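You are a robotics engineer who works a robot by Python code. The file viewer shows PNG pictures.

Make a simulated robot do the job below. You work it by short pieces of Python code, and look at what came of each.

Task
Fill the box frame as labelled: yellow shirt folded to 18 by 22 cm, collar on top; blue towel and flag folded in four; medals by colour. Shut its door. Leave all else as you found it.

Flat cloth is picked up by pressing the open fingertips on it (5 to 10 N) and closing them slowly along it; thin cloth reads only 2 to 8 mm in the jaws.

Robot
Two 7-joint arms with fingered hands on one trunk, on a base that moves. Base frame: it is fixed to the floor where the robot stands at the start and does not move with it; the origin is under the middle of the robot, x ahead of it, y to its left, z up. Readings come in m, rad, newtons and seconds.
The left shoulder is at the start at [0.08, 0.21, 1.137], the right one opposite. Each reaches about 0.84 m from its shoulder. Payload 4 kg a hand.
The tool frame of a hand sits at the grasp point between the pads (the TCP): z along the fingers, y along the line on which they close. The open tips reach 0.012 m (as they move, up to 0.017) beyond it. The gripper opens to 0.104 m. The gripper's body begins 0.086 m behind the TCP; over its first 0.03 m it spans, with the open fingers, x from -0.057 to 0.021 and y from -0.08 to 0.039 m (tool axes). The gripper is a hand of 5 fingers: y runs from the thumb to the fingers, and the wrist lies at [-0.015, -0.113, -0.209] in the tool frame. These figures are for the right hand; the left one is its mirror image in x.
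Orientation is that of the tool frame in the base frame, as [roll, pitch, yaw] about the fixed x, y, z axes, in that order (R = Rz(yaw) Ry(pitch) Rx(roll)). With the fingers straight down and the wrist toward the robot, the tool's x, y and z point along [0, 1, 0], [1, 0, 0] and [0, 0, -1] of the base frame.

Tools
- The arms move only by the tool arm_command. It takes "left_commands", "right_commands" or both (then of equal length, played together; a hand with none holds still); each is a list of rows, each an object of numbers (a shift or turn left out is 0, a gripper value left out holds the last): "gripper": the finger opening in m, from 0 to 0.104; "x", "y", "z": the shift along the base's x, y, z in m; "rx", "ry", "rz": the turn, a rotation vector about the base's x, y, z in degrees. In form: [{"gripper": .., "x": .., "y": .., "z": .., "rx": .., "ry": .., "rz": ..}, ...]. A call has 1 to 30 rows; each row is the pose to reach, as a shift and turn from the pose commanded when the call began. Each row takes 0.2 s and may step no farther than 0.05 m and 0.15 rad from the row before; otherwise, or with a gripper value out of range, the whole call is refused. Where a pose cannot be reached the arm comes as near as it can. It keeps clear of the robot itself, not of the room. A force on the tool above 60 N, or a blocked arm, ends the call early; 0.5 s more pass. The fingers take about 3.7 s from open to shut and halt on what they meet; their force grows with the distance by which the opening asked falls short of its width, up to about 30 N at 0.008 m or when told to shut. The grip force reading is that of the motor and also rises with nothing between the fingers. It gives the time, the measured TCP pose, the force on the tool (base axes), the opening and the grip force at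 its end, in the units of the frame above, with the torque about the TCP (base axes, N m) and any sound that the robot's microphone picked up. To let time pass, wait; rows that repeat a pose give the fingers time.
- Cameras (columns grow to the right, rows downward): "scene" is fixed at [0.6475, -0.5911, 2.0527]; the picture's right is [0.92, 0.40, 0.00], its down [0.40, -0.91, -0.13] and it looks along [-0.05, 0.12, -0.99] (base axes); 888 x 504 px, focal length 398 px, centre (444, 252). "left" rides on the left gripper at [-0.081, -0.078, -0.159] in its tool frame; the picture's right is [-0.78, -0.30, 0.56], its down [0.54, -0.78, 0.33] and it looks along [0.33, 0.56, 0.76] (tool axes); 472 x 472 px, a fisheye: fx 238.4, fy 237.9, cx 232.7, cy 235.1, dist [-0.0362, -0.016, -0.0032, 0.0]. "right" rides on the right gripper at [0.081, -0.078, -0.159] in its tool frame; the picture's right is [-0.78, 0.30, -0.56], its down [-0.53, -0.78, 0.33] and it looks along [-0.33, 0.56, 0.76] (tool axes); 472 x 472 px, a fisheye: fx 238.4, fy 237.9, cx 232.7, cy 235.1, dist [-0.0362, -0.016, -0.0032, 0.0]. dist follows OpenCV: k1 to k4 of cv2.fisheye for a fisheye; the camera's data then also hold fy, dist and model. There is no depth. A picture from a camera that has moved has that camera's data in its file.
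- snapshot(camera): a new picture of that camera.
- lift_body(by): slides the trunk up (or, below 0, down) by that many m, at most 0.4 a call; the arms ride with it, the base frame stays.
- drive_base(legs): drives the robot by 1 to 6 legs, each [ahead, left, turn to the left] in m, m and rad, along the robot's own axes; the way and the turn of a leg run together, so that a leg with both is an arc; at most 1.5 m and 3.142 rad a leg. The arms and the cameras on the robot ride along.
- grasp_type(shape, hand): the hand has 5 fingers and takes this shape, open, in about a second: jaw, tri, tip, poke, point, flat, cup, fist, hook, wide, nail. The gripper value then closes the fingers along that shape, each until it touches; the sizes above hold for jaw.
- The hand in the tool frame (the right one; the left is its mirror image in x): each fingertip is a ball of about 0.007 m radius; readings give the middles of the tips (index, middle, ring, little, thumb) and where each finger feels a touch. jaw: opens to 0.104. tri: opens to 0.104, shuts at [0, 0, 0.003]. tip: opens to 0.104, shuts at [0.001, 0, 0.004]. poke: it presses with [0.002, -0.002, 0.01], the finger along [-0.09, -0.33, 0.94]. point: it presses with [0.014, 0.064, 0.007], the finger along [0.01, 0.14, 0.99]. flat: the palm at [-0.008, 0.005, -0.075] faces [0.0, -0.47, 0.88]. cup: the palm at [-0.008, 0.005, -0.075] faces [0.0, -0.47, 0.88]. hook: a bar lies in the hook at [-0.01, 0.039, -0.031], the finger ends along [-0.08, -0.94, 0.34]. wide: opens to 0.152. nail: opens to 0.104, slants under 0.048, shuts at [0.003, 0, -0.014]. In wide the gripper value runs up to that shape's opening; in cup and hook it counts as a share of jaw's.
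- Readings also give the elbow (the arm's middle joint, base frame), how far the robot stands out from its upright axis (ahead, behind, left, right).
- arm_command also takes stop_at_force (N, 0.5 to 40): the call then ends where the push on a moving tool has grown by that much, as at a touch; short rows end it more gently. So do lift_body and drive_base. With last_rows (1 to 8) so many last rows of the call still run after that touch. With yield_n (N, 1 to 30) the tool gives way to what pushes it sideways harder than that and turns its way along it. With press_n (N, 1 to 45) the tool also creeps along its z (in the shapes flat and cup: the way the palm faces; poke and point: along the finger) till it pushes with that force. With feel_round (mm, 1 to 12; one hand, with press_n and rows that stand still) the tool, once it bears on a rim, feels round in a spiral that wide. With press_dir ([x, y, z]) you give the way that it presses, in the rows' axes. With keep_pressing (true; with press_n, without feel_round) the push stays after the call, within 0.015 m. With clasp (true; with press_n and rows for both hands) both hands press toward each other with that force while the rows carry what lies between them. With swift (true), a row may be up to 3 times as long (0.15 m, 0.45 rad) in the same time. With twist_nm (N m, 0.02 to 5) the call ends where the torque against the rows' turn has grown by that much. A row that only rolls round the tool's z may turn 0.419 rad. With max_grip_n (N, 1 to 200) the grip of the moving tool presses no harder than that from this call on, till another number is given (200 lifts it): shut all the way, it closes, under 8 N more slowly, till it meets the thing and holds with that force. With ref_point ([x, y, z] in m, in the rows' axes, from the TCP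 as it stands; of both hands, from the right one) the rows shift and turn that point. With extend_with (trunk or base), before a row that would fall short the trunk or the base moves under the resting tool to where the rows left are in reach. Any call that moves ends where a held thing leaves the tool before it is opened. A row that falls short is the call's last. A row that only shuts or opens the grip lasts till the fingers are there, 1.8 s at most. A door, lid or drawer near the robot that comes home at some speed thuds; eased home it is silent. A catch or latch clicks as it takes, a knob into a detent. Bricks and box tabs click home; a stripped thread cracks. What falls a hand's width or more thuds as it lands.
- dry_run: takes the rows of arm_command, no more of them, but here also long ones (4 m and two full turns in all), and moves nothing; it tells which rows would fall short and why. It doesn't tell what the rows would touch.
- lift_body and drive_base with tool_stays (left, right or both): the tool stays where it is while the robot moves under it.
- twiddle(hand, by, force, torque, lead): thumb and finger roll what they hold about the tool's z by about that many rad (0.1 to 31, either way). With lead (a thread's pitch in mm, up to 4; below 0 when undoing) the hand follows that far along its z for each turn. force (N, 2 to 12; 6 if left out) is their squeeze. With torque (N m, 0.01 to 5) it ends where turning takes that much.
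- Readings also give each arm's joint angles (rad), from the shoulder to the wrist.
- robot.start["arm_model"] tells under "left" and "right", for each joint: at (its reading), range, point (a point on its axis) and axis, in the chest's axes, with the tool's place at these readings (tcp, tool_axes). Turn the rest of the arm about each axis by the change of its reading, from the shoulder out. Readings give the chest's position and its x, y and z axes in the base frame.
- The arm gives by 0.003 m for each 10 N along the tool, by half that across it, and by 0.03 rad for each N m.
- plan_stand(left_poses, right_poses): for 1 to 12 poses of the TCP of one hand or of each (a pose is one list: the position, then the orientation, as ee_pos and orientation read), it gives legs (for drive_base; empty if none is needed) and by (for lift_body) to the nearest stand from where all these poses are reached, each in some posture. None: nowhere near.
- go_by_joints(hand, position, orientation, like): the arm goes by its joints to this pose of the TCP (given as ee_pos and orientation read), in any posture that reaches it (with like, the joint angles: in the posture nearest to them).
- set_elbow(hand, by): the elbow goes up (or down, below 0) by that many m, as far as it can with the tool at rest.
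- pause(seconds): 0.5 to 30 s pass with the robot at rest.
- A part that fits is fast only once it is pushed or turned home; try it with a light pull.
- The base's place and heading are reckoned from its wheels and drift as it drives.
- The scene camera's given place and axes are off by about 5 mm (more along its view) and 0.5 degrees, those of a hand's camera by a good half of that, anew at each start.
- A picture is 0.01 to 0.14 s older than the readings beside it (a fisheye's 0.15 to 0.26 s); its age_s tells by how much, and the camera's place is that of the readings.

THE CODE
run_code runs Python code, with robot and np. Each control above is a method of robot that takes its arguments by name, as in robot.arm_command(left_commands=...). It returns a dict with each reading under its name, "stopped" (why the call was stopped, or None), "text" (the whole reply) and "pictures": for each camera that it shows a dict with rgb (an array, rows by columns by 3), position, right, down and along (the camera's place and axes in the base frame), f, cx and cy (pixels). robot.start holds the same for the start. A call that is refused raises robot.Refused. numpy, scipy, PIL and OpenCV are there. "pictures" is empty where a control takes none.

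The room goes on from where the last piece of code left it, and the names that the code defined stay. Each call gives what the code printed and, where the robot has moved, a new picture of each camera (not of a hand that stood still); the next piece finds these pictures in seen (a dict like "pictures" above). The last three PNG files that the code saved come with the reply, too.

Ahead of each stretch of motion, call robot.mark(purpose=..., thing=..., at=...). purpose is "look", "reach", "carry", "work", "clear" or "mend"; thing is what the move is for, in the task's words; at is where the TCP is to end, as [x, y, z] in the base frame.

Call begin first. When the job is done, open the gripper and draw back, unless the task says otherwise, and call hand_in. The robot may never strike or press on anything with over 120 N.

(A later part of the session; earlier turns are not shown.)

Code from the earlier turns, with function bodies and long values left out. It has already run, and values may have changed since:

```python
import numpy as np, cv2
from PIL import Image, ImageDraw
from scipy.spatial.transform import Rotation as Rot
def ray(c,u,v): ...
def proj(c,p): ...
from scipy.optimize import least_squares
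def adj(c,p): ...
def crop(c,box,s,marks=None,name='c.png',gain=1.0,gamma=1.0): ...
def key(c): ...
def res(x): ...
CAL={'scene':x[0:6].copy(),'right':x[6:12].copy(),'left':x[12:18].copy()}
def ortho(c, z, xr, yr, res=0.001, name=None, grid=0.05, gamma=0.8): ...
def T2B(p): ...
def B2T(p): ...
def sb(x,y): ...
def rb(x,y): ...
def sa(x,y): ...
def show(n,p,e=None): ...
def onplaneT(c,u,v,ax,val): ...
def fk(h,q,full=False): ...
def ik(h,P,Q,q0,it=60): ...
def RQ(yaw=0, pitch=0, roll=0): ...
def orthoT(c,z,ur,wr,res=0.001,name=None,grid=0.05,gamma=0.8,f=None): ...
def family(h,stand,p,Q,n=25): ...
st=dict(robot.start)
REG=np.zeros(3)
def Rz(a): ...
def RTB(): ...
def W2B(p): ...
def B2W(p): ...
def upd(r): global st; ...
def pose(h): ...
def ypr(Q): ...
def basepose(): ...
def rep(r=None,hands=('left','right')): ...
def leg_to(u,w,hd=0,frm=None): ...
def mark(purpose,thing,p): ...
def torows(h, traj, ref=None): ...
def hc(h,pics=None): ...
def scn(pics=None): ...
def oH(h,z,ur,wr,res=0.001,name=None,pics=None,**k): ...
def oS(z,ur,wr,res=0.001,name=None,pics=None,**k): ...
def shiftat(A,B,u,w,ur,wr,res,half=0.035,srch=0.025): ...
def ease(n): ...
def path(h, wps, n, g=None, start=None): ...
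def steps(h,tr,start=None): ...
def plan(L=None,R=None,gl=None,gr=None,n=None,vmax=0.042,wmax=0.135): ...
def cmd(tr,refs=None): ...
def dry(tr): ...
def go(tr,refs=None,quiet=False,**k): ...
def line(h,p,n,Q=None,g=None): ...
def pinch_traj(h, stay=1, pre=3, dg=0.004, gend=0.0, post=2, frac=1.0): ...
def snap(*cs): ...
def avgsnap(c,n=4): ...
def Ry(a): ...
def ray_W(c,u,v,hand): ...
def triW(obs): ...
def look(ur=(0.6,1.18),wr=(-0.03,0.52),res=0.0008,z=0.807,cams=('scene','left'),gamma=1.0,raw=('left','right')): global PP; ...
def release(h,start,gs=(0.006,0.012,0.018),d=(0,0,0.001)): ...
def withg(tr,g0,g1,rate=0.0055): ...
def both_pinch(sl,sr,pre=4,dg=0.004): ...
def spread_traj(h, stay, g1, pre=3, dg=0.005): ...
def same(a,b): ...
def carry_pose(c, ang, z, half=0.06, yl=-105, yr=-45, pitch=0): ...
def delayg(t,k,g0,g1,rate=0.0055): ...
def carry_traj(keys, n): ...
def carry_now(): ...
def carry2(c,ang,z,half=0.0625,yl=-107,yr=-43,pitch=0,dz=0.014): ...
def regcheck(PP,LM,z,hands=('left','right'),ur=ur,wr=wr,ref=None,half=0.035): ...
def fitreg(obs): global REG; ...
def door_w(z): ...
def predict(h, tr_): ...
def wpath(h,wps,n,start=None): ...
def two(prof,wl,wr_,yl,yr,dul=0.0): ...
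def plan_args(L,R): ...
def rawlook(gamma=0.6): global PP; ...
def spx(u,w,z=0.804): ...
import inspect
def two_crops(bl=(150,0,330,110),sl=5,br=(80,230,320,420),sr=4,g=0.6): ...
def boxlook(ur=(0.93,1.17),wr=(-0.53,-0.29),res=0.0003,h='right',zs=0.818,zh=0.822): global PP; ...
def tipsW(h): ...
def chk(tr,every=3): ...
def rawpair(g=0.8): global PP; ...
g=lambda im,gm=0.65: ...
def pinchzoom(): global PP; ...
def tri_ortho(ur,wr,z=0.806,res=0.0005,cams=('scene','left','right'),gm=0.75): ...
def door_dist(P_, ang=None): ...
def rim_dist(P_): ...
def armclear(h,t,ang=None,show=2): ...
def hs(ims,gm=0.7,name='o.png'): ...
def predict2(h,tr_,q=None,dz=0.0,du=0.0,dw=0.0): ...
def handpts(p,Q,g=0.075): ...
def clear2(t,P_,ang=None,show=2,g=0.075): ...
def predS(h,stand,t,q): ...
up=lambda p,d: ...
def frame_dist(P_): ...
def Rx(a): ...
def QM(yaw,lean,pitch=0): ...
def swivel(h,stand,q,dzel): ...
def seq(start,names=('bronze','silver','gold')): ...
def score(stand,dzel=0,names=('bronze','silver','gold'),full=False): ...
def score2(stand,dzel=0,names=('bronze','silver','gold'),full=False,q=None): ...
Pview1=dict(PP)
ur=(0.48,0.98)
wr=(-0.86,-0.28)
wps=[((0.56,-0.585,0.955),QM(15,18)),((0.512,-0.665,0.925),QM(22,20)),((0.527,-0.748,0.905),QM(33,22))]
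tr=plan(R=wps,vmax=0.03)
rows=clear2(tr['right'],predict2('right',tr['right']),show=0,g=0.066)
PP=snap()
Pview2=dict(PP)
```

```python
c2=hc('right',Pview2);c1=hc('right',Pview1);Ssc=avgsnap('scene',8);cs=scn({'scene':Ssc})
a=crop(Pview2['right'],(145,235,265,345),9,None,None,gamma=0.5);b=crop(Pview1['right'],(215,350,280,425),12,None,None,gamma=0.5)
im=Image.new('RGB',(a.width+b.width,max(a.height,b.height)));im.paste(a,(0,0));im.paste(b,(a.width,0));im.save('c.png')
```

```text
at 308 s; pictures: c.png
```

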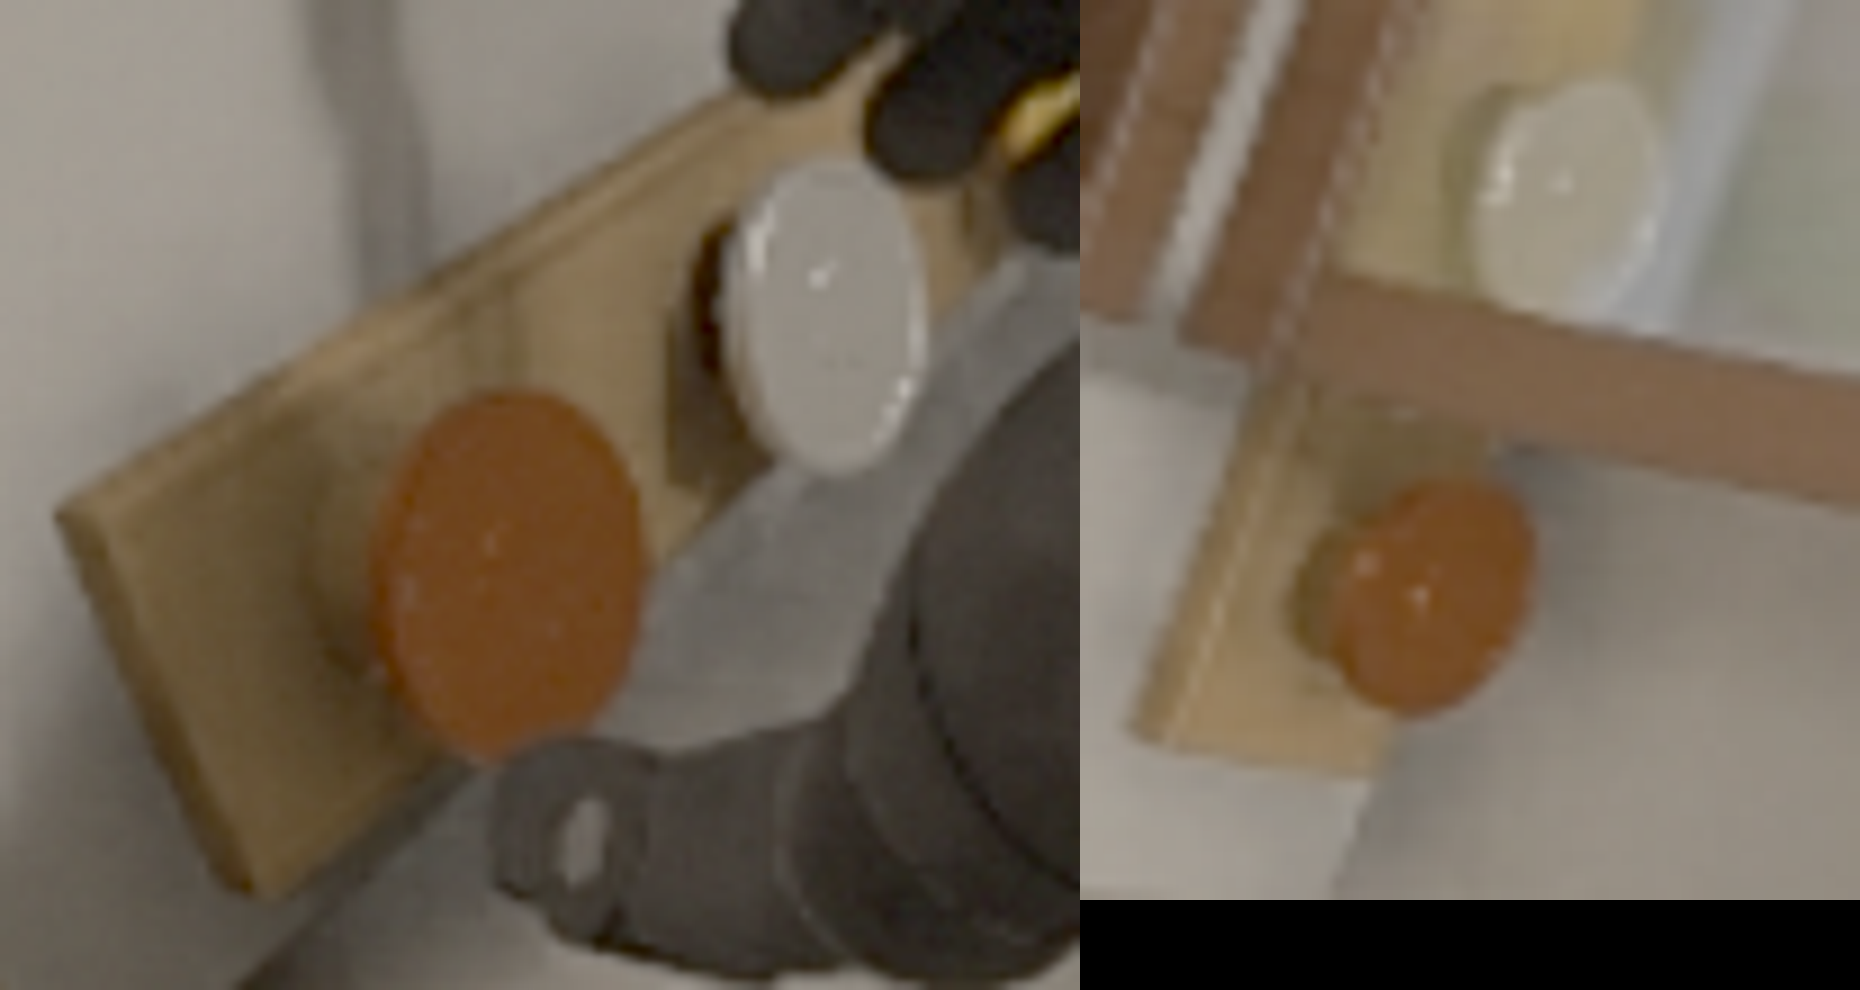

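```python
def px(pts,s,o,off=0): return np.array([((x-off)/s+o[0]-.5,y/s+o[1]-.5) for x,y in pts])
def disc_sil(c,x,hand=True):
    u,w,zt,r_,t=x;a=np.linspace(0,2*np.pi,90,endpoint=False)
    P_=np.vstack([np.c_[u+r_*np.cos(a),w+r_*np.sin(a),np.full(90,z)] for z in (zt,zt-t)])
    return cv2.convexHull(proj(c,W2B(P_) if hand else T2B(P_)).astype(np.float32))
def fit_disc(views,x0,fix=()):
    x0=np.array(x0,float)
    def f(x):
        x=x/1000;res_=[]
        for c,pts,hand in views:
            H=disc_sil(c,x,hand);res_+=[cv2.pointPolygonTest(H,(float(a),float(b)),True) for a,b in pts]
        return np.r_[res_,[(x[i]-x0[i])/s for i,s in fix]]
    s=least_squares(f,x0*1000,diff_step=None,jac='3-point',x_scale=1,method='trf',max_nfev=1) 
    x=x0*1000
    for it in range(25):
        r0=f(x);J=np.array([(f(x+0.1*np.eye(5)[i])-f(x-0.1*np.eye(5)[i]))/0.2 for i in range(5)]).T
        x=x-np.linalg.solve(J.T@J+1e-3*np.eye(5),J.T@r0)
    return x/1000,np.sqrt(np.mean(f(x)**2)),np.sqrt(np.diag(np.linalg.inv(J.T@J)))*0.3
b2=px([(510,388),(580,415),(628,490),(646,580),(630,670),(590,735),(480,765),(415,720),(378,650),(369,580),(392,490),(440,420)],9,(145,235))
s2=px([(830,158),(927,320),(912,410),(840,475),(775,450),(735,385),(722,300),(740,220),(780,175)],9,(145,235))
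b1=px([(1465,478),(1520,500),(1536,555),(1522,620),(1480,685),(1415,718),(1360,695),(1333,640),(1340,570),(1385,505)],12,(215,350),1080)
s1=px([(1595,76),(1645,100),(1665,160),(1648,245),(1605,300),(1490,285),(1472,225),(1490,145),(1535,95)],12,(215,350),1080)
print(fit_disc([(c2,b2,True),(c1,b1,True)],(0.56,-0.785,0.838,0.025,0.005)))
print(fit_disc([(c2,s2,True),(c1,s1,True)],(0.647,-0.785,0.838,0.025,0.005)))
ssc=px([(450,311),(500,330),(514,380),(490,432),(437,451),(392,430),(378,385),(400,335)],8,(310,325))
gsc=px([(667,450),(715,472),(730,522),(708,575),(655,595),(607,572),(594,525),(617,472)],8,(310,325))
print(fit_disc([(c2,s2,True),(c1,s1,True),(cs,ssc,False)],(0.647,-0.785,0.838,0.025,0.005)))
print(fit_disc([(cs,gsc,False)],(0.741,-0.785,0.838,0.025,0.005),fix=[(2,1e-4),(4,1e-4)]),fit_disc([(cs,ssc,False)],(0.647,-0.785,0.838,0.025,0.005),fix=[(2,1e-4),(4,1e-4)]))
print('strip NL top',triW([(c2,*px([(72,512)],9,(145,235))[0]),(c1,*px([(1168,748)],12,(215,350),1080)[0])]))
print('strip NR top',triW([(c2,*px([(268,900)],9,(145,235))[0]),(c1,*px([(1372,778)],12,(215,350),1080)[0])]))
```

```text
(array([ 0.5621, -0.793 ,  0.83  ,  0.0253,  0.0024]), np.float64(0.39377220064059026), array([0.3109, 0.2932, 0.4647, 0.2206, 0.5952]))
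(array([ 0.6441, -0.7918,  0.8309,  0.025 ,  0.0041]), np.float64(0.42745160269367916), array([0.4247, 0.3294, 0.4836, 0.2588, 0.6273]))
(array([ 0.6448, -0.7918,  0.8305,  0.025 ,  0.0043]), np.float64(0.4438482294834929), array([0.2961, 0.2563, 0.4231, 0.2104, 0.5727]))
(array([ 0.7414, -0.788 ,  0.838 ,  0.0252,  0.005 ]), np.float64(0.14861774845617914), array([0.4417, 0.4277, 0.03  , 0.3071, 0.03  ])) (array([ 0.6463, -0.7889,  0.838 ,  0.0249,  0.005 ]), np.float64(0.19098709885651025), array([0.4463, 0.4294, 0.03  , 0.3096, 0.03  ]))
strip NL top (array([ 0.5178, -0.7615,  0.808 ]), [0.0031, 0.0031])
strip NR top (array([ 0.5194, -0.8209,  0.8079]), [0.0011, 0.0011])
at 308 s; pictures: none, as the robot has not moved
```

```python
def orthoU(c,u,wr,zr,res,hand=True,gamma=0.6,grid=0.02):
    zs=np.arange(zr[1],zr[0],-res);ws=np.arange(wr[1],wr[0],-res);Z,Wd=np.meshgrid(zs,ws,indexing='ij')
    P_=np.stack([np.full_like(Z,u),Wd,Z],-1);uv=proj(c,W2B(P_) if hand else T2B(P_)).astype(np.float32)
    a=cv2.remap(c['rgb'],uv[...,0],uv[...,1],cv2.INTER_CUBIC);raw=a.copy();im=Image.fromarray((255*(a/255.)**gamma).astype(np.uint8));d=ImageDraw.Draw(im,'RGBA')
    for g_ in np.arange(np.ceil(zr[0]/0.05)*0.05,zr[1],0.05): r_=(zr[1]-g_)/res;d.line([0,r_,12,r_],fill=(0,255,255,200));d.text((14,r_-5),'%.2f'%g_,fill=(255,0,255))
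    for g_ in np.arange(np.ceil(wr[0]/grid)*grid,wr[1],grid): r_=(wr[1]-g_)/res;d.line([r_,0,r_,im.height],fill=(0,255,255,50));d.text((r_,2),'%.2f'%g_,fill=(255,0,255))
    return im,raw
ims=[orthoU(c2,1.2,(-0.95,-0.75),(0.95,1.45),0.0006)[0],orthoU(c1,1.2,(-0.95,-0.75),(0.95,1.45),0.0006)[0],orthoU(cs,1.2,(-0.95,-0.75),(0.95,1.45),0.0006,False)[0],orthoU(c2,0.597,(-0.80,-0.60),(0.78,1.28),0.0006)[0],orthoU(c1,0.597,(-0.80,-0.60),(0.78,1.28),0.0006)[0]]
hs(ims,1.0)
for c in (c2,c1):
    raw=orthoU(c,1.2,(-0.95,-0.75),(1.05,1.4),0.001)[1].astype(float).mean((0,2));g_=np.gradient(cv2.GaussianBlur(raw[None],(0,0),2)[0]);print(-0.75-0.001*np.argsort(-np.abs(g_))[:6],ray_W(c,232,235,True)[0])
```

```text
[-0.857 -0.856 -0.858 -0.855 -0.859 -0.86 ] [ 0.3875 -0.6778  1.0235]
[-0.857 -0.856 -0.858 -0.855 -0.859 -0.86 ] [ 0.5842 -0.3738  1.1599]
at 308 s; pictures: o.png
```

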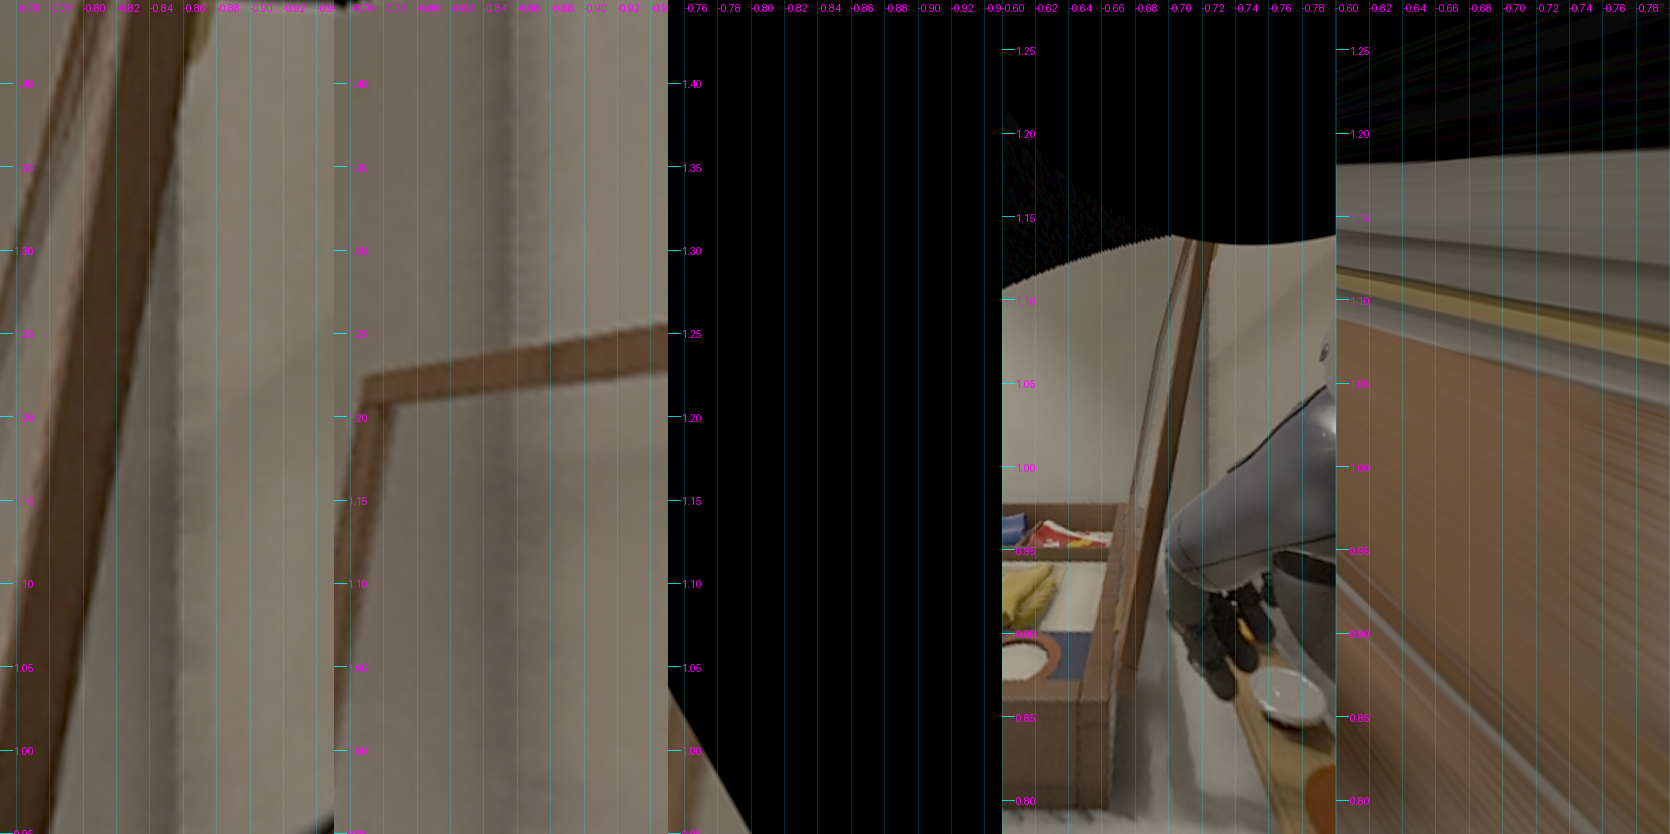

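```python
WALL=-0.857
def door_dist(P_,ang=None):
    a=np.radians(100.6 if ang is None else ang);e=np.array([0,np.cos(a),np.sin(a)]);h0=np.array([0,-0.6735,0.872])
    d=P_-h0;s=np.clip(d@e,-0.008,0.36);u=np.clip(P_[0],0.597,1.145)
    return np.linalg.norm(P_-(h0+s*e+[u,0,0]))+0.006     # clear2 takes 0.012 off: the panel is 0.006 to each side
MED={'bronze':np.array([0.562,-0.7925,0.8285]),'silver':np.array([0.645,-0.7915,0.8285]),'gold':np.array([0.740,-0.791,0.8285])}
def grasp_tcp(c,Q):
    # the medal's middle lies between the thumb and the index/middle pair, at the tips' mean height
    m=0.5*np.array([0,-0.033,0.003])+0.25*np.array([0.006,0.031,0.0043])+0.25*np.array([-0.011,0.031,0.0043])+[-0.001,0.001,0]
    return c-Q@m+[0,0,0.0005]
Qb=QM(15,11);pb=grasp_tcp(MED['bronze'],Qb);print(pb)
tr=plan(R=[(pb+[-0.006,0.006,0.04],QM(18,13)),(pb+[0,0,0.018],Qb),(pb,Qb)],vmax=0.018,wmax=0.07);chk(tr)
rows=clear2(tr['right'],predict2('right',tr['right']),show=2,g=0.066)
assert np.array([x[:3] for x in rows]).min()>0.006
mark('reach','bronze medal',pb)
r=go(tr)
def medview(box=(160,195,300,345),s=6,name='c.png'):
    global PP
    PP={'right':avgsnap('right',5)};crop(PP['right'],box,s,None,name,gamma=0.5)
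medview()
```

```text
[ 0.5612 -0.7897  0.8322]
every row is in reach
right 9 elbow z min 0.991 elbow w -0.581 -0.562 end [ 0.24 -0.58  0.99] wrist end [ 0.45 -0.79  1.04] err 0.0002
door 0.025 wall 0.052 frame 0.049 [ 0.53 -0.75  0.9 ] el [ 0.21 -0.56  0.99] [ 1.48  0.87 -0.97  1.42  1.32 -1.45 -1.45] 0.0002
door 0.031 wall 0.039 frame 0.050 [ 0.54 -0.77  0.9 ] el [ 0.22 -0.57  1.  ] [ 1.42  0.9  -0.96  1.34  1.29 -1.41 -1.36] 0.0000
door 0.045 wall 0.027 frame 0.055 [ 0.55 -0.78  0.88] el [ 0.23 -0.58  1.  ] [ 1.35  0.92 -0.96  1.23  1.26 -1.35 -1.26] 0.0000
door 0.056 wall 0.017 frame 0.059 [ 0.56 -0.79  0.85] el [ 0.24 -0.58  1.  ] [ 1.3   0.91 -0.96  1.13  1.24 -1.29 -1.22] 0.0000
door 0.060 wall 0.017 frame 0.062 [ 0.56 -0.79  0.83] el [ 0.24 -0.58  0.99] [ 1.3   0.89 -0.97  1.1   1.23 -1.26 -1.25] 0.0001
door 0.060 wall 0.017 frame 0.062 [ 0.56 -0.79  0.83] el [ 0.24 -0.58  0.99] [ 1.3   0.89 -0.97  1.1   1.23 -1.26 -1.25] 0.0001
stopped: None t 310.8
  > right joints allow a turn about the tool's z of: [4.189, -1.745]
right [ 0.5612 -0.7894  0.832 ] [ 15.1  -0.2 -11. ] F [ 1.1 -0.8  0.9] g 0.0666 0.1 el [ 0.24 -0.58  0.99] q [ 1.3   0.88 -0.97  1.12  1.22 -1.26 -1.25]
base [  0.297  -0.133 -23.57 ] chest z 1.1921
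at 311 s; pictures: scene, right, c.png
```

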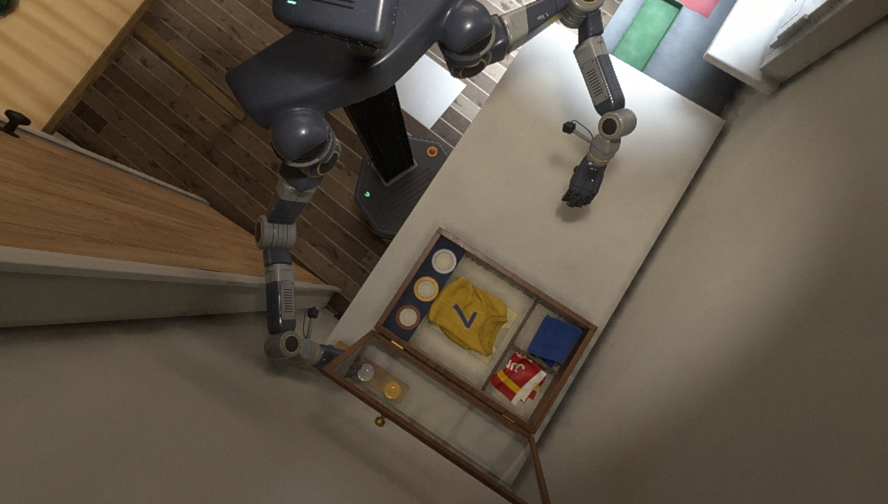

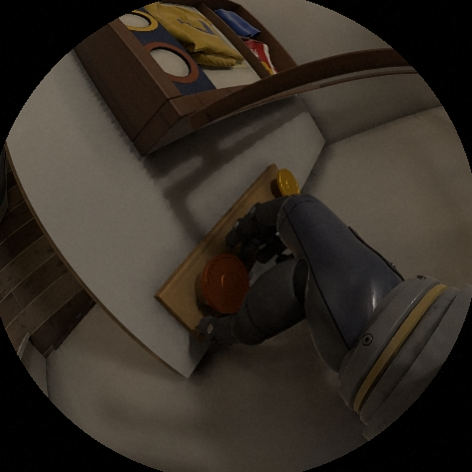

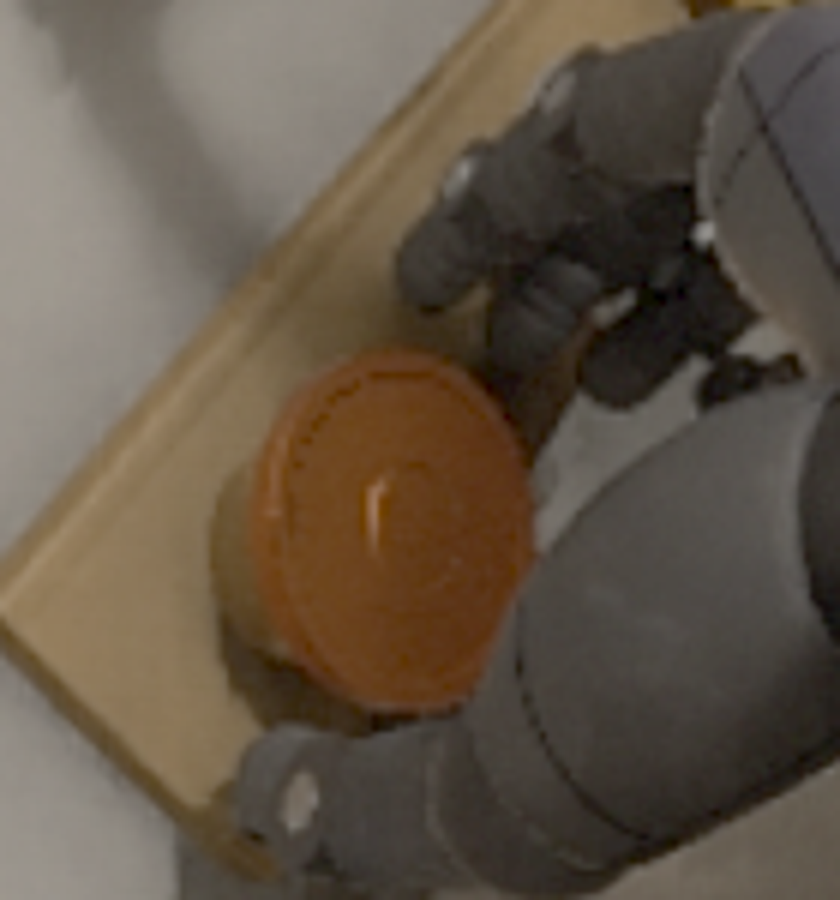

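```python
Pview3=dict(PP);c3=hc('right',Pview3)
b3=px([(395,348),(470,385),(520,450),(537,520),(420,713),(350,700),(290,650),(256,560),(258,470),(290,395),(340,358)],6,(160,195))
print(fit_disc([(c3,b3,True),(c2,b2,True),(c1,b1,True)],(0.56,-0.79,0.832,0.025,0.005)))
print(fit_disc([(c3,b3,True)],(0.56,-0.79,0.832,0.025,0.005),fix=[(3,1e-4),(4,1e-4)]))
p,Q=pose('right');T=p+np.array(st['right_fingertips'])@Q.T;print(T.round(4))
mk=proj(c3,W2B(T))
a=crop(Pview3['right'],(160,195,300,345),6,mk,None,gamma=0.5);b=crop(Pview3['right'],(260,155,315,210),16,None,None,gamma=0.6)
hs([a,b],1.0,'c.png')
```

```text
(array([ 0.5623, -0.7932,  0.8301,  0.0256,  0.0024]), np.float64(0.41295009563476787), array([0.2777, 0.2524, 0.4185, 0.1474, 0.4087]))
(array([ 0.5616, -0.7928,  0.8324,  0.025 ,  0.005 ]), np.float64(0.4037115992259792), array([0.3922, 0.3115, 0.5687, 0.03  , 0.03  ]))
[[ 0.5981 -0.7745  0.8267]
 [ 0.6029 -0.7901  0.8301]
 [ 0.6071 -0.806   0.838 ]
 [ 0.6097 -0.8167  0.8515]
 [ 0.5219 -0.8006  0.8295]]
at 311 s; pictures: c.png
```

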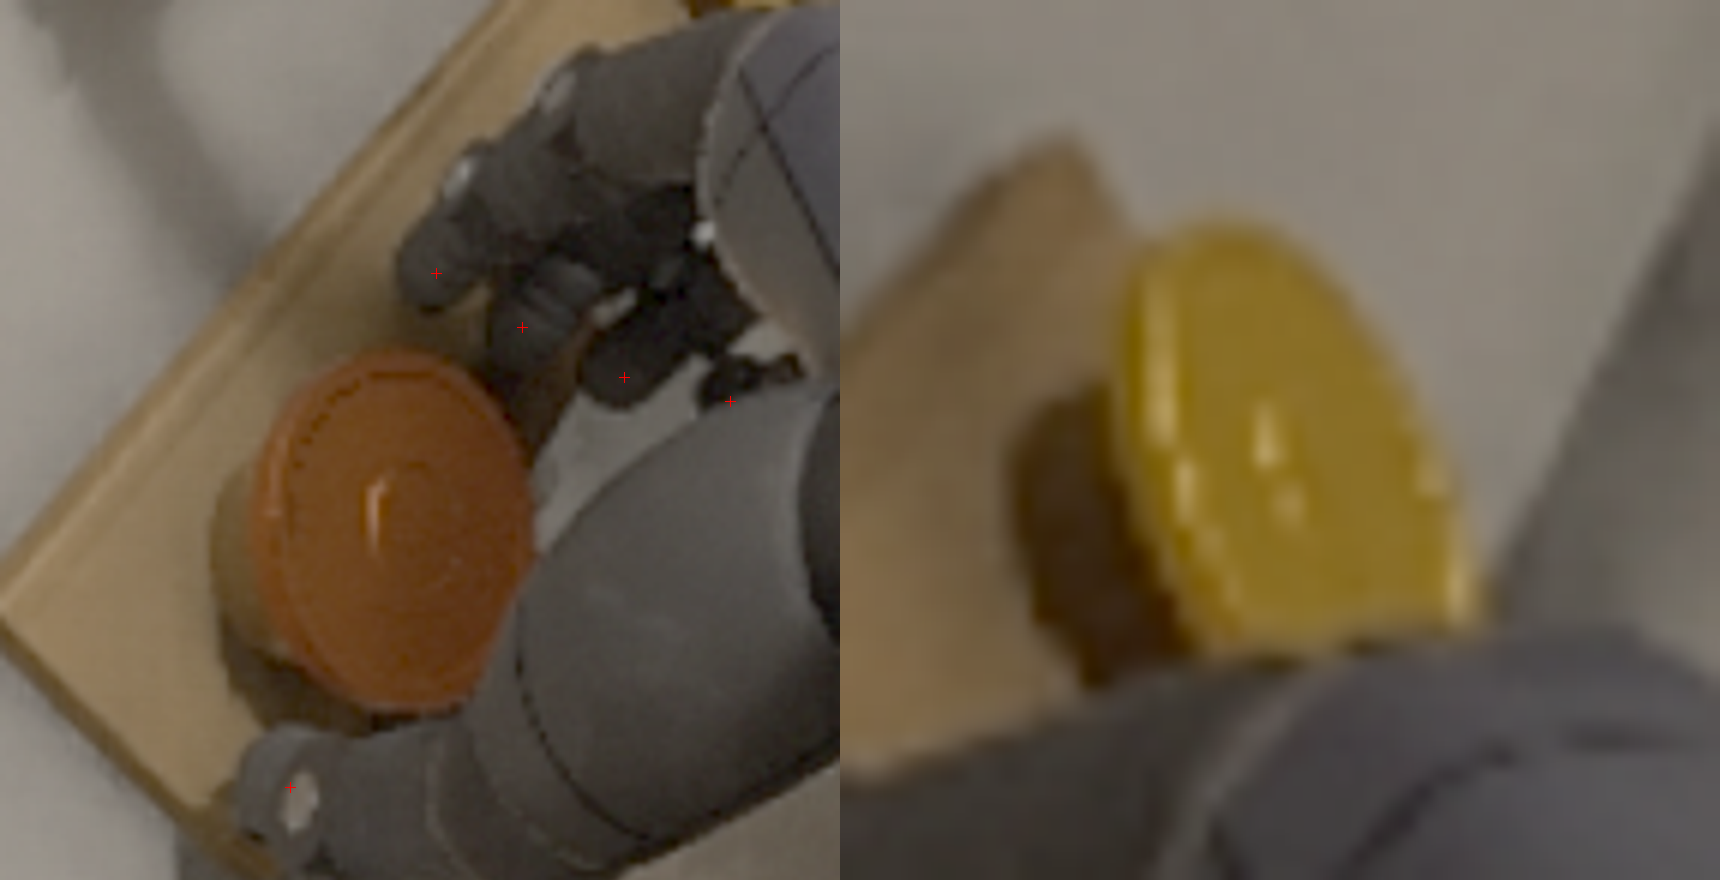

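```python
g3=px([(1225-840,215),(1310-840,255),(1400-840,390),(1460-840,520),(1130-840,270),(1110-840,370),(1130-840,500),(1175-840,620)],16,(260,155))
print(fit_disc([(c3,g3,True),(cs,gsc,False)],(0.74,-0.79,0.832,0.025,0.005),fix=[(3,1e-4),(4,1e-4)]))
print(fit_disc([(c3,g3,True)],(0.74,-0.79,0.8315,0.025,0.005),fix=[(2,1e-4),(3,1e-4),(4,1e-4)]))
p,Q=pose('right')
mark('reach','bronze medal',p)
r=go({'right':[(p+[0,-0.0003,0.0003],Q,g) for g in (0.057,0.049,0.040)]},max_grip_n=14)
print(st['right_fingertips'],r.get('right_touch'))
medview()
```

```text
(array([ 0.7413, -0.7909,  0.8311,  0.025 ,  0.005 ]), np.float64(0.32411722199017773), array([0.4429, 0.2684, 0.2983, 0.0297, 0.0299]))
(array([ 0.7404, -0.7913,  0.8315,  0.025 ,  0.005 ]), np.float64(0.22550812970741096), array([0.3876, 0.2955, 0.03  , 0.0299, 0.0299]))
stopped: None t 312.3
  > right joints allow a turn about the tool's z of: [4.189, -1.745]
right [ 0.561  -0.7894  0.8323] [ 15.1  -0.2 -11. ] F [ 0.6 -0.8  1.5] g 0.0426 13.7 el [ 0.24 -0.58  0.99] q [ 1.31  0.88 -0.97  1.12  1.22 -1.26 -1.25]
base [  0.297  -0.133 -23.57 ] chest z 1.1921
[[0.006, 0.0295, 0.0044], [-0.0113, 0.0306, 0.0043], [-0.0272, 0.0255, 0.0004], [-0.0426, 0.0266, -0.0123], [0.0, -0.027, 0.0028]] [[0.005, 0.0269, -0.0003], [-0.009, 0.026, 0.0024], None, None, [0.0005, -0.0206, 0.0027]]
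at 312 s; pictures: scene, right, c.png
```

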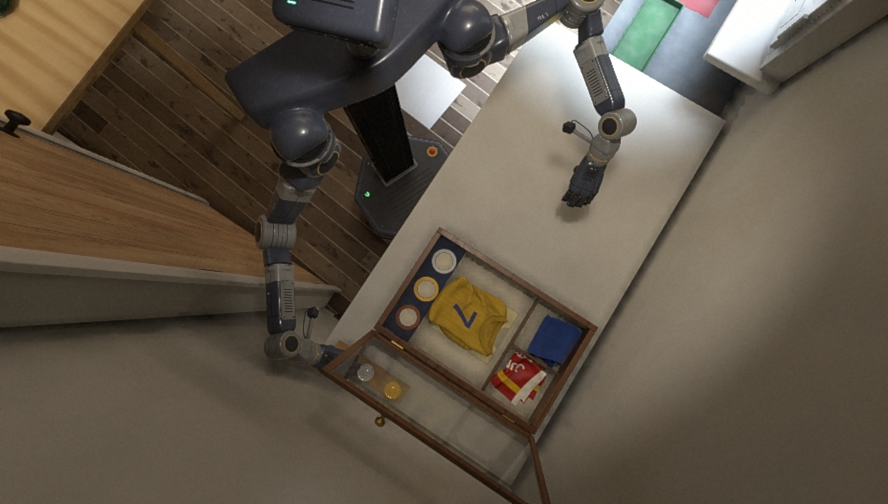

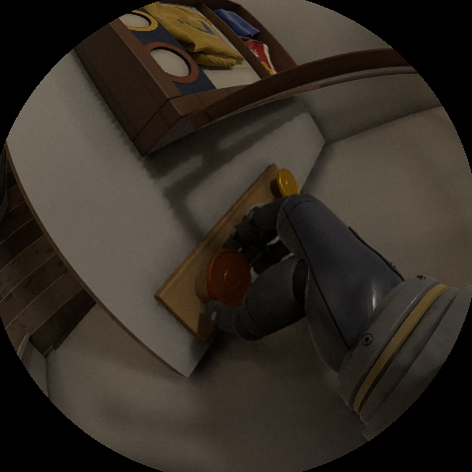

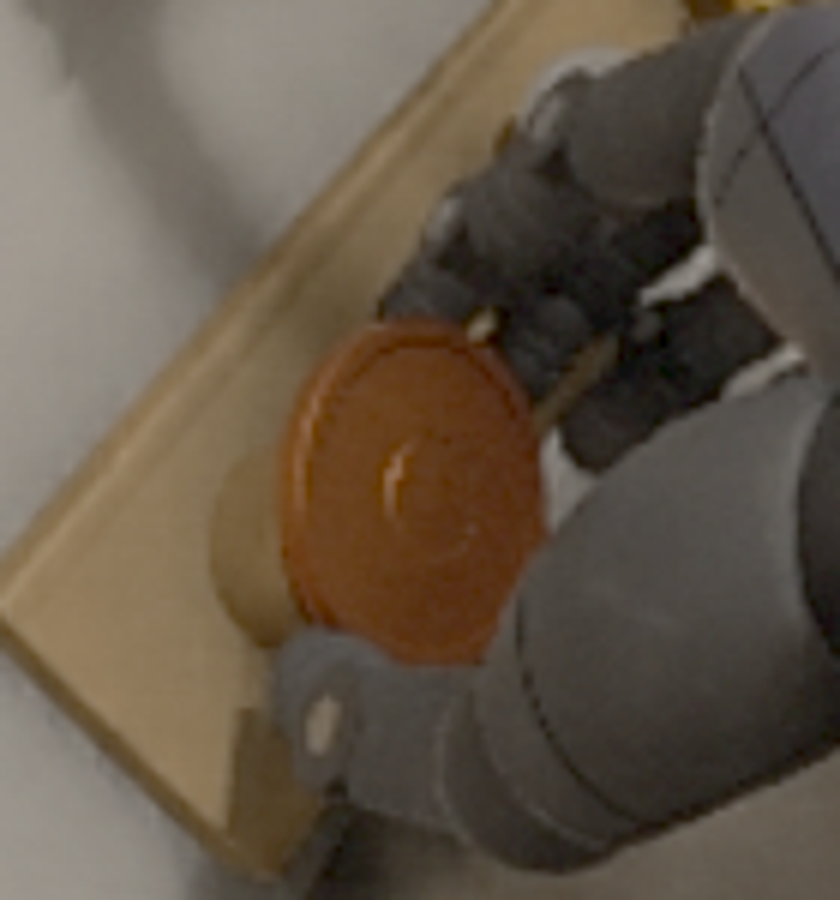

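```python
def fit_held(pts,c,p,Q,x0=(-0.003,0.003,0.002,0,0),t=0.005,prior=None):
    # medal pose in the tool frame: middle, and two tilts from the level at the time of the grasp
    n0=Q.T@np.array([0,0,1.])
    def geom(x):
        R_=Rot.from_rotvec(Q@[x[3],x[4],0]).as_matrix();return p+Q@x[:3],R_
    def f(x):
        C,R_=geom(x);a=np.linspace(0,2*np.pi,90,endpoint=False)
        P_=np.vstack([C+np.c_[0.025*np.cos(a),0.025*np.sin(a),np.full(90,z)]@R_.T for z in (t/2,-t/2)])
        H=cv2.convexHull(proj(c,W2B(P_)).astype(np.float32))
        out=[cv2.pointPolygonTest(H,(float(a),float(b)),True)/0.4 for a,b in pts]
        if prior is not None:
            for k in prior:
                d=(p+Q@np.array(k)-C)@R_;out+=[(np.hypot(d[0],d[1])-0.025)/0.001,d[2]/0.002]
        return np.array(out)
    x=np.array(x0,float);h_=np.array([1e-4]*3+[3e-3]*2)
    for it in range(30):
        J=np.array([(f(x+h_[i]*np.eye(5)[i])-f(x-h_[i]*np.eye(5)[i]))/(2*h_[i]) for i in range(5)]).T
        x=x-np.linalg.solve(J.T@J+np.diag(0.01/h_**2*1e-3),J.T@f(x))
    C,R_=geom(x);return x[:3],Q.T@R_[:,2],np.degrees(x[3:]),np.sqrt(np.mean(f(x)**2)),C
p,Q=pose('right');c4=hc('right',PP)
b4=px([(415,318),(480,350),(525,410),(545,490),(440,665),(400,658),(310,610),(283,530),(282,450),(310,375),(360,330)],6,(160,195))
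touch=[k for k in r['right_touch'] if k is not None]
print(fit_held(b4,c4,p,Q));print(fit_held(b4,c4,p,Q,prior=touch))
RING={'bronze':np.array([0.662,-0.586,0.843]),'silver':np.array([0.6625,-0.387,0.843]),'gold':np.array([0.662,-0.486,0.843])}
Qp=QM(28,11)
wps=[(p+[-0.002,0.002,0.025],Qb),((0.535,-0.755,0.895),QM(17,11)),((0.522,-0.675,0.91),QM(20,11)),((0.575,-0.595,0.915),QM(25,11)),((0.655,-0.58,0.89),Qp)]
tr=plan(R=wps,vmax=0.028);chk(tr)
rows=clear2(tr['right'],predict2('right',tr['right']),show=3,g=0.046)
```

```text
(array([-0.0062,  0.0087,  0.0085]), array([-0.2511, -0.0326, -0.9674]), array([-1.7074,  3.5417]), np.float64(1.0141922295597579), array([ 0.5714, -0.7946,  0.8251]))
(array([-0.0037,  0.0059,  0.0033]), array([-0.2922, -0.0162, -0.9562]), array([-0.7493,  5.9919]), np.float64(1.9221639269778694), array([ 0.5678, -0.792 ,  0.8298]))
every row is in reach
right 19 elbow z min 0.960 elbow w -0.581 -0.525 end [ 0.27 -0.56  0.97] wrist end [ 0.54 -0.61  1.1 ] err 0.0002
door 0.058 wall 0.018 frame 0.061 [ 0.56 -0.79  0.84] el [ 0.24 -0.58  1.  ] [ 1.3   0.9  -0.97  1.12  1.23 -1.28 -1.23] 0.0001
door 0.045 wall 0.030 frame 0.056 [ 0.55 -0.78  0.88] el [ 0.23 -0.58  1.  ] [ 1.36  0.92 -0.96  1.25  1.24 -1.37 -1.17] 0.0000
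door 0.017 wall 0.075 frame 0.065 [ 0.53 -0.73  0.9 ] el [ 0.21 -0.56  0.99] [ 1.48  0.85 -0.99  1.51  1.23 -1.48 -1.08] 0.0000
door 0.010 wall 0.140 frame 0.101 [ 0.53 -0.65  0.91] el [ 0.2  -0.53  0.97] [ 1.57  0.74 -1.06  1.78  1.18 -1.55 -0.97] 0.0000
door 0.051 wall 0.190 frame 0.137 [ 0.57 -0.6   0.91] el [ 0.22 -0.53  0.96] [ 1.45  0.72 -1.12  1.88  1.11 -1.52 -0.82] 0.0000
door 0.060 wall 0.200 frame 0.124 [ 0.62 -0.58  0.91] el [ 0.25 -0.55  0.97] [ 1.28  0.75 -1.13  1.79  1.07 -1.43 -0.77] 0.0000
door 0.059 wall 0.201 frame 0.116 [ 0.66 -0.58  0.89] el [ 0.27 -0.56  0.97] [ 1.15  0.78 -1.13  1.67  1.05 -1.35 -0.77] 0.0002
door 0.059 wall 0.201 frame 0.116 [ 0.66 -0.58  0.89] el [ 0.27 -0.56  0.97] [ 1.15  0.78 -1.13  1.67  1.05 -1.35 -0.77] 0.0002
at 312 s; pictures: scene
```

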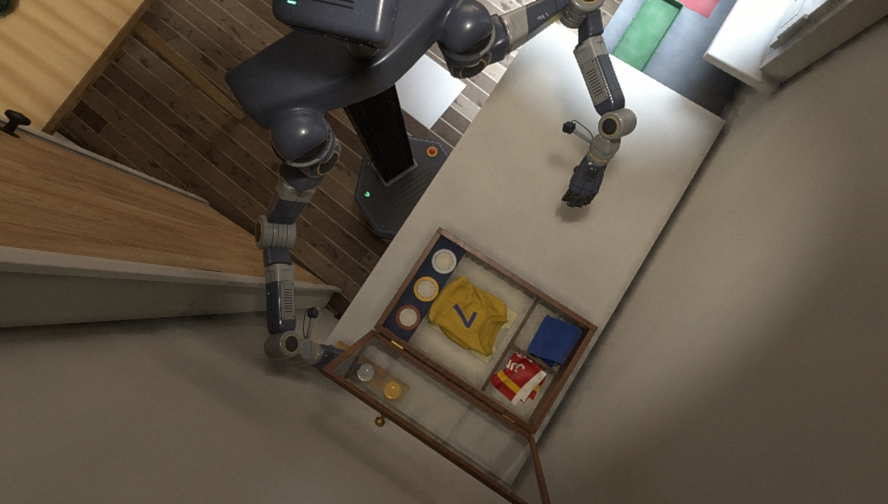

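```python
wps=[(p+[-0.002,0.002,0.025],Qb),((0.53,-0.755,0.895),QM(17,11)),((0.515,-0.675,0.91),QM(20,11)),((0.57,-0.595,0.915),QM(25,11)),((0.64,-0.582,0.90),Qp),((0.657,-0.585,0.872),Qp)]
tr=plan(R=wps,vmax=0.028)
rows=clear2(tr['right'],predict2('right',tr['right']),show=0,g=0.046);print(np.array([x[:3] for x in rows]).min(0))
mark('carry','bronze medal',(0.657,-0.585,0.872))
r=go(tr)
print(st['right_fingertips'],r.get('right_touch'))
medview((130,180,310,360),5)
```

```text
[0.0143 0.018  0.0518]
stopped: stopped in row 4 (right hand): the held thing left the tool; the commanded pose is now the measured one t 313.4
  > right joints allow a turn about the tool's z of: [4.363, -1.92]
  > stopped in row 4 (right hand): the held thing left the tool; the commanded pose is now the measured one
right [ 0.5554 -0.7846  0.8679] [ 15.1  -0.1 -11.1] F [ 0.5 -1.4 -0.9] g 0.0367 0.0 el [ 0.24 -0.58  1.  ] q [ 1.33  0.91 -0.95  1.21  1.22 -1.34 -1.18]
base [  0.297  -0.133 -23.57 ] chest z 1.1921
[[0.0058, 0.0273, 0.0036], [-0.0103, 0.0269, 0.0044], [-0.028, 0.0279, 0.0003], [-0.0433, 0.0288, -0.0119], [0.0, -0.0286, 0.0033]] None
at 314 s; pictures: scene, right, c.png
```

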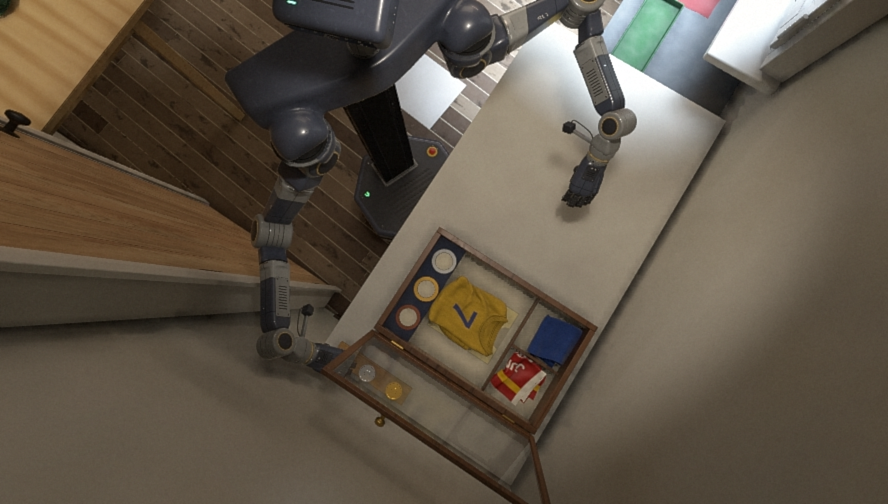

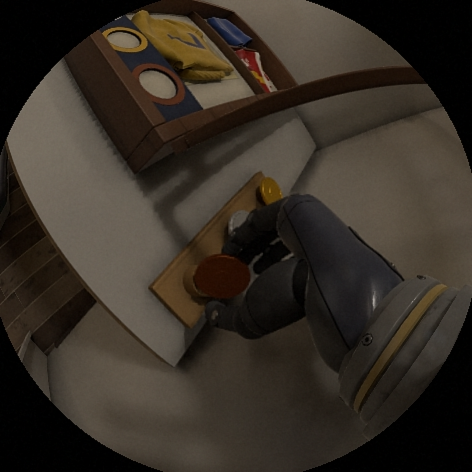

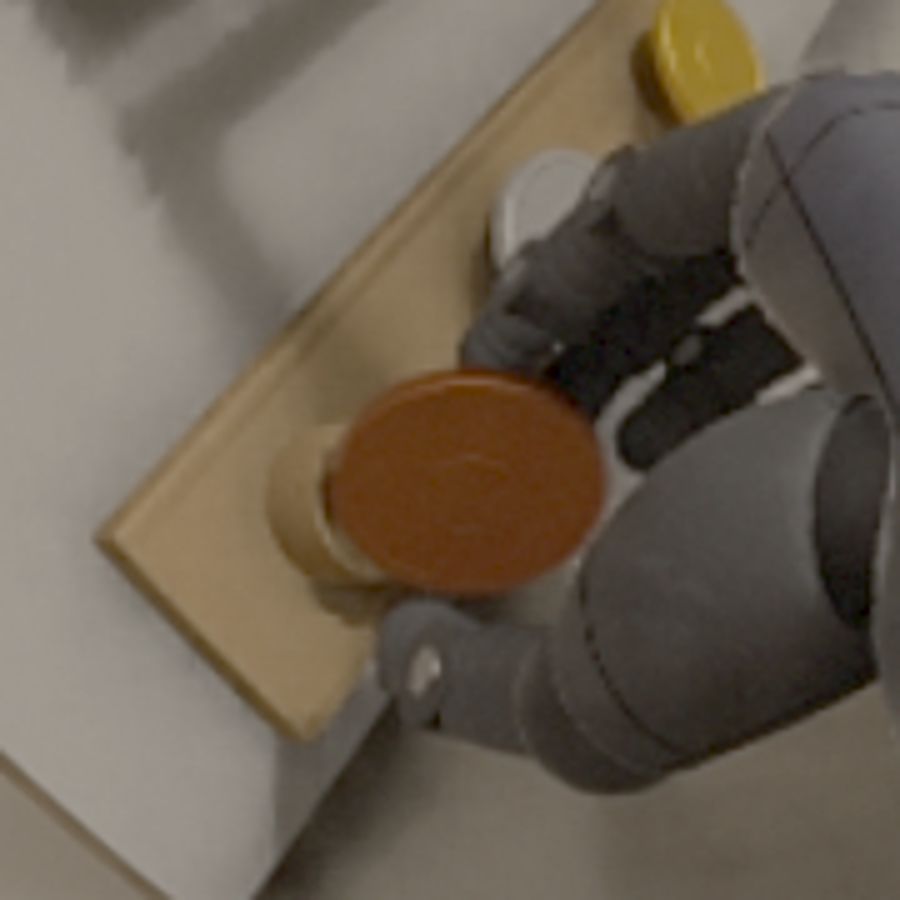

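```python
print(r['text'])
PP=snap();PP['right']=avgsnap('right',8);PP['scene']=avgsnap('scene',8)
a=crop(PP['right'],(165,235,265,335),9,None,None,gamma=0.5);b=crop(PP['scene'],(315,330,415,430),9,None,None,gamma=0.6)
hs([a,b],1.0,'c.png')
ur=(0.48,0.82);wr=(-0.87,-0.70)
hs([oS(0.81,ur,wr,0.0004,pics=PP)[0],oS(0.81,ur,wr,0.0004,pics={'scene':Ssc})[0],oH('right',0.81,ur,wr,0.0004,pics=PP)[0],oH('right',0.81,ur,wr,0.0004,pics=Pview3)[0]],0.7)
```

```text
clock: 313.4
left_ee_pos: [0.8448, -0.1723, 0.9294]
left_orientation: [3.14, 0.002, 0.04]
left_contact_force: [-1.7, 0.8, 2.3]
left_ft_torque: [0.38, -0.17, -0.14]
left_grip_width: 0.0395
left_gripper_force: 0.0
left_shape: jaw
left_fingertips: [[-0.0056, 0.0271, 0.0042], [0.0116, 0.0268, 0.0045], [0.0276, 0.0286, -0.0003], [0.0434, 0.029, -0.0123], [0.0003, -0.0279, 0.003]]
left_joint angles: [1.332, 1.543, -1.731, 1.545, 2.063, -0.967, -0.941]
left_elbow: [0.66, 0.168, 1.187]
right_ee_pos: [0.4176, -0.8716, 0.8679]
right_orientation: [-3.14, 0.194, 1.667]
right_contact_force: [0.3, -1.5, -0.9]
right_ft_torque: [0.44, -0.09, 0.03]
right_grip_width: 0.0367
right_gripper_force: 0.0
right_shape: jaw
right_fingertips: [[0.0058, 0.0273, 0.0036], [-0.0103, 0.0269, 0.0044], [-0.028, 0.0279, 0.0003], [-0.0433, 0.0288, -0.0119], [0.0, -0.0286, 0.0033]]
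right_joint angles: [1.332, 0.911, -0.953, 1.208, 1.222, -1.337, -1.18]
right_elbow: [0.136, -0.617, 0.999]
right joints allow a turn about the tool's z of: [4.363, -1.92]
trunk travel left (down, up): [-0.567, 0.273]
robot x, y, heading: [0.2719, -0.1858, -0.579]
stands out: [0.56, 0.27, 0.56, 0.6]
chest position: [0.2759, -0.1865, 1.1921]
chest axes: [[0.8397, -0.5431, -0.002], [0.5431, 0.8397, 0.0001], [0.0016, -0.0012, 1.0]]
stopped in row 4 (right hand): the held thing left the tool; the commanded pose is now the measured one
at 314 s; pictures: c.png, o.png
```

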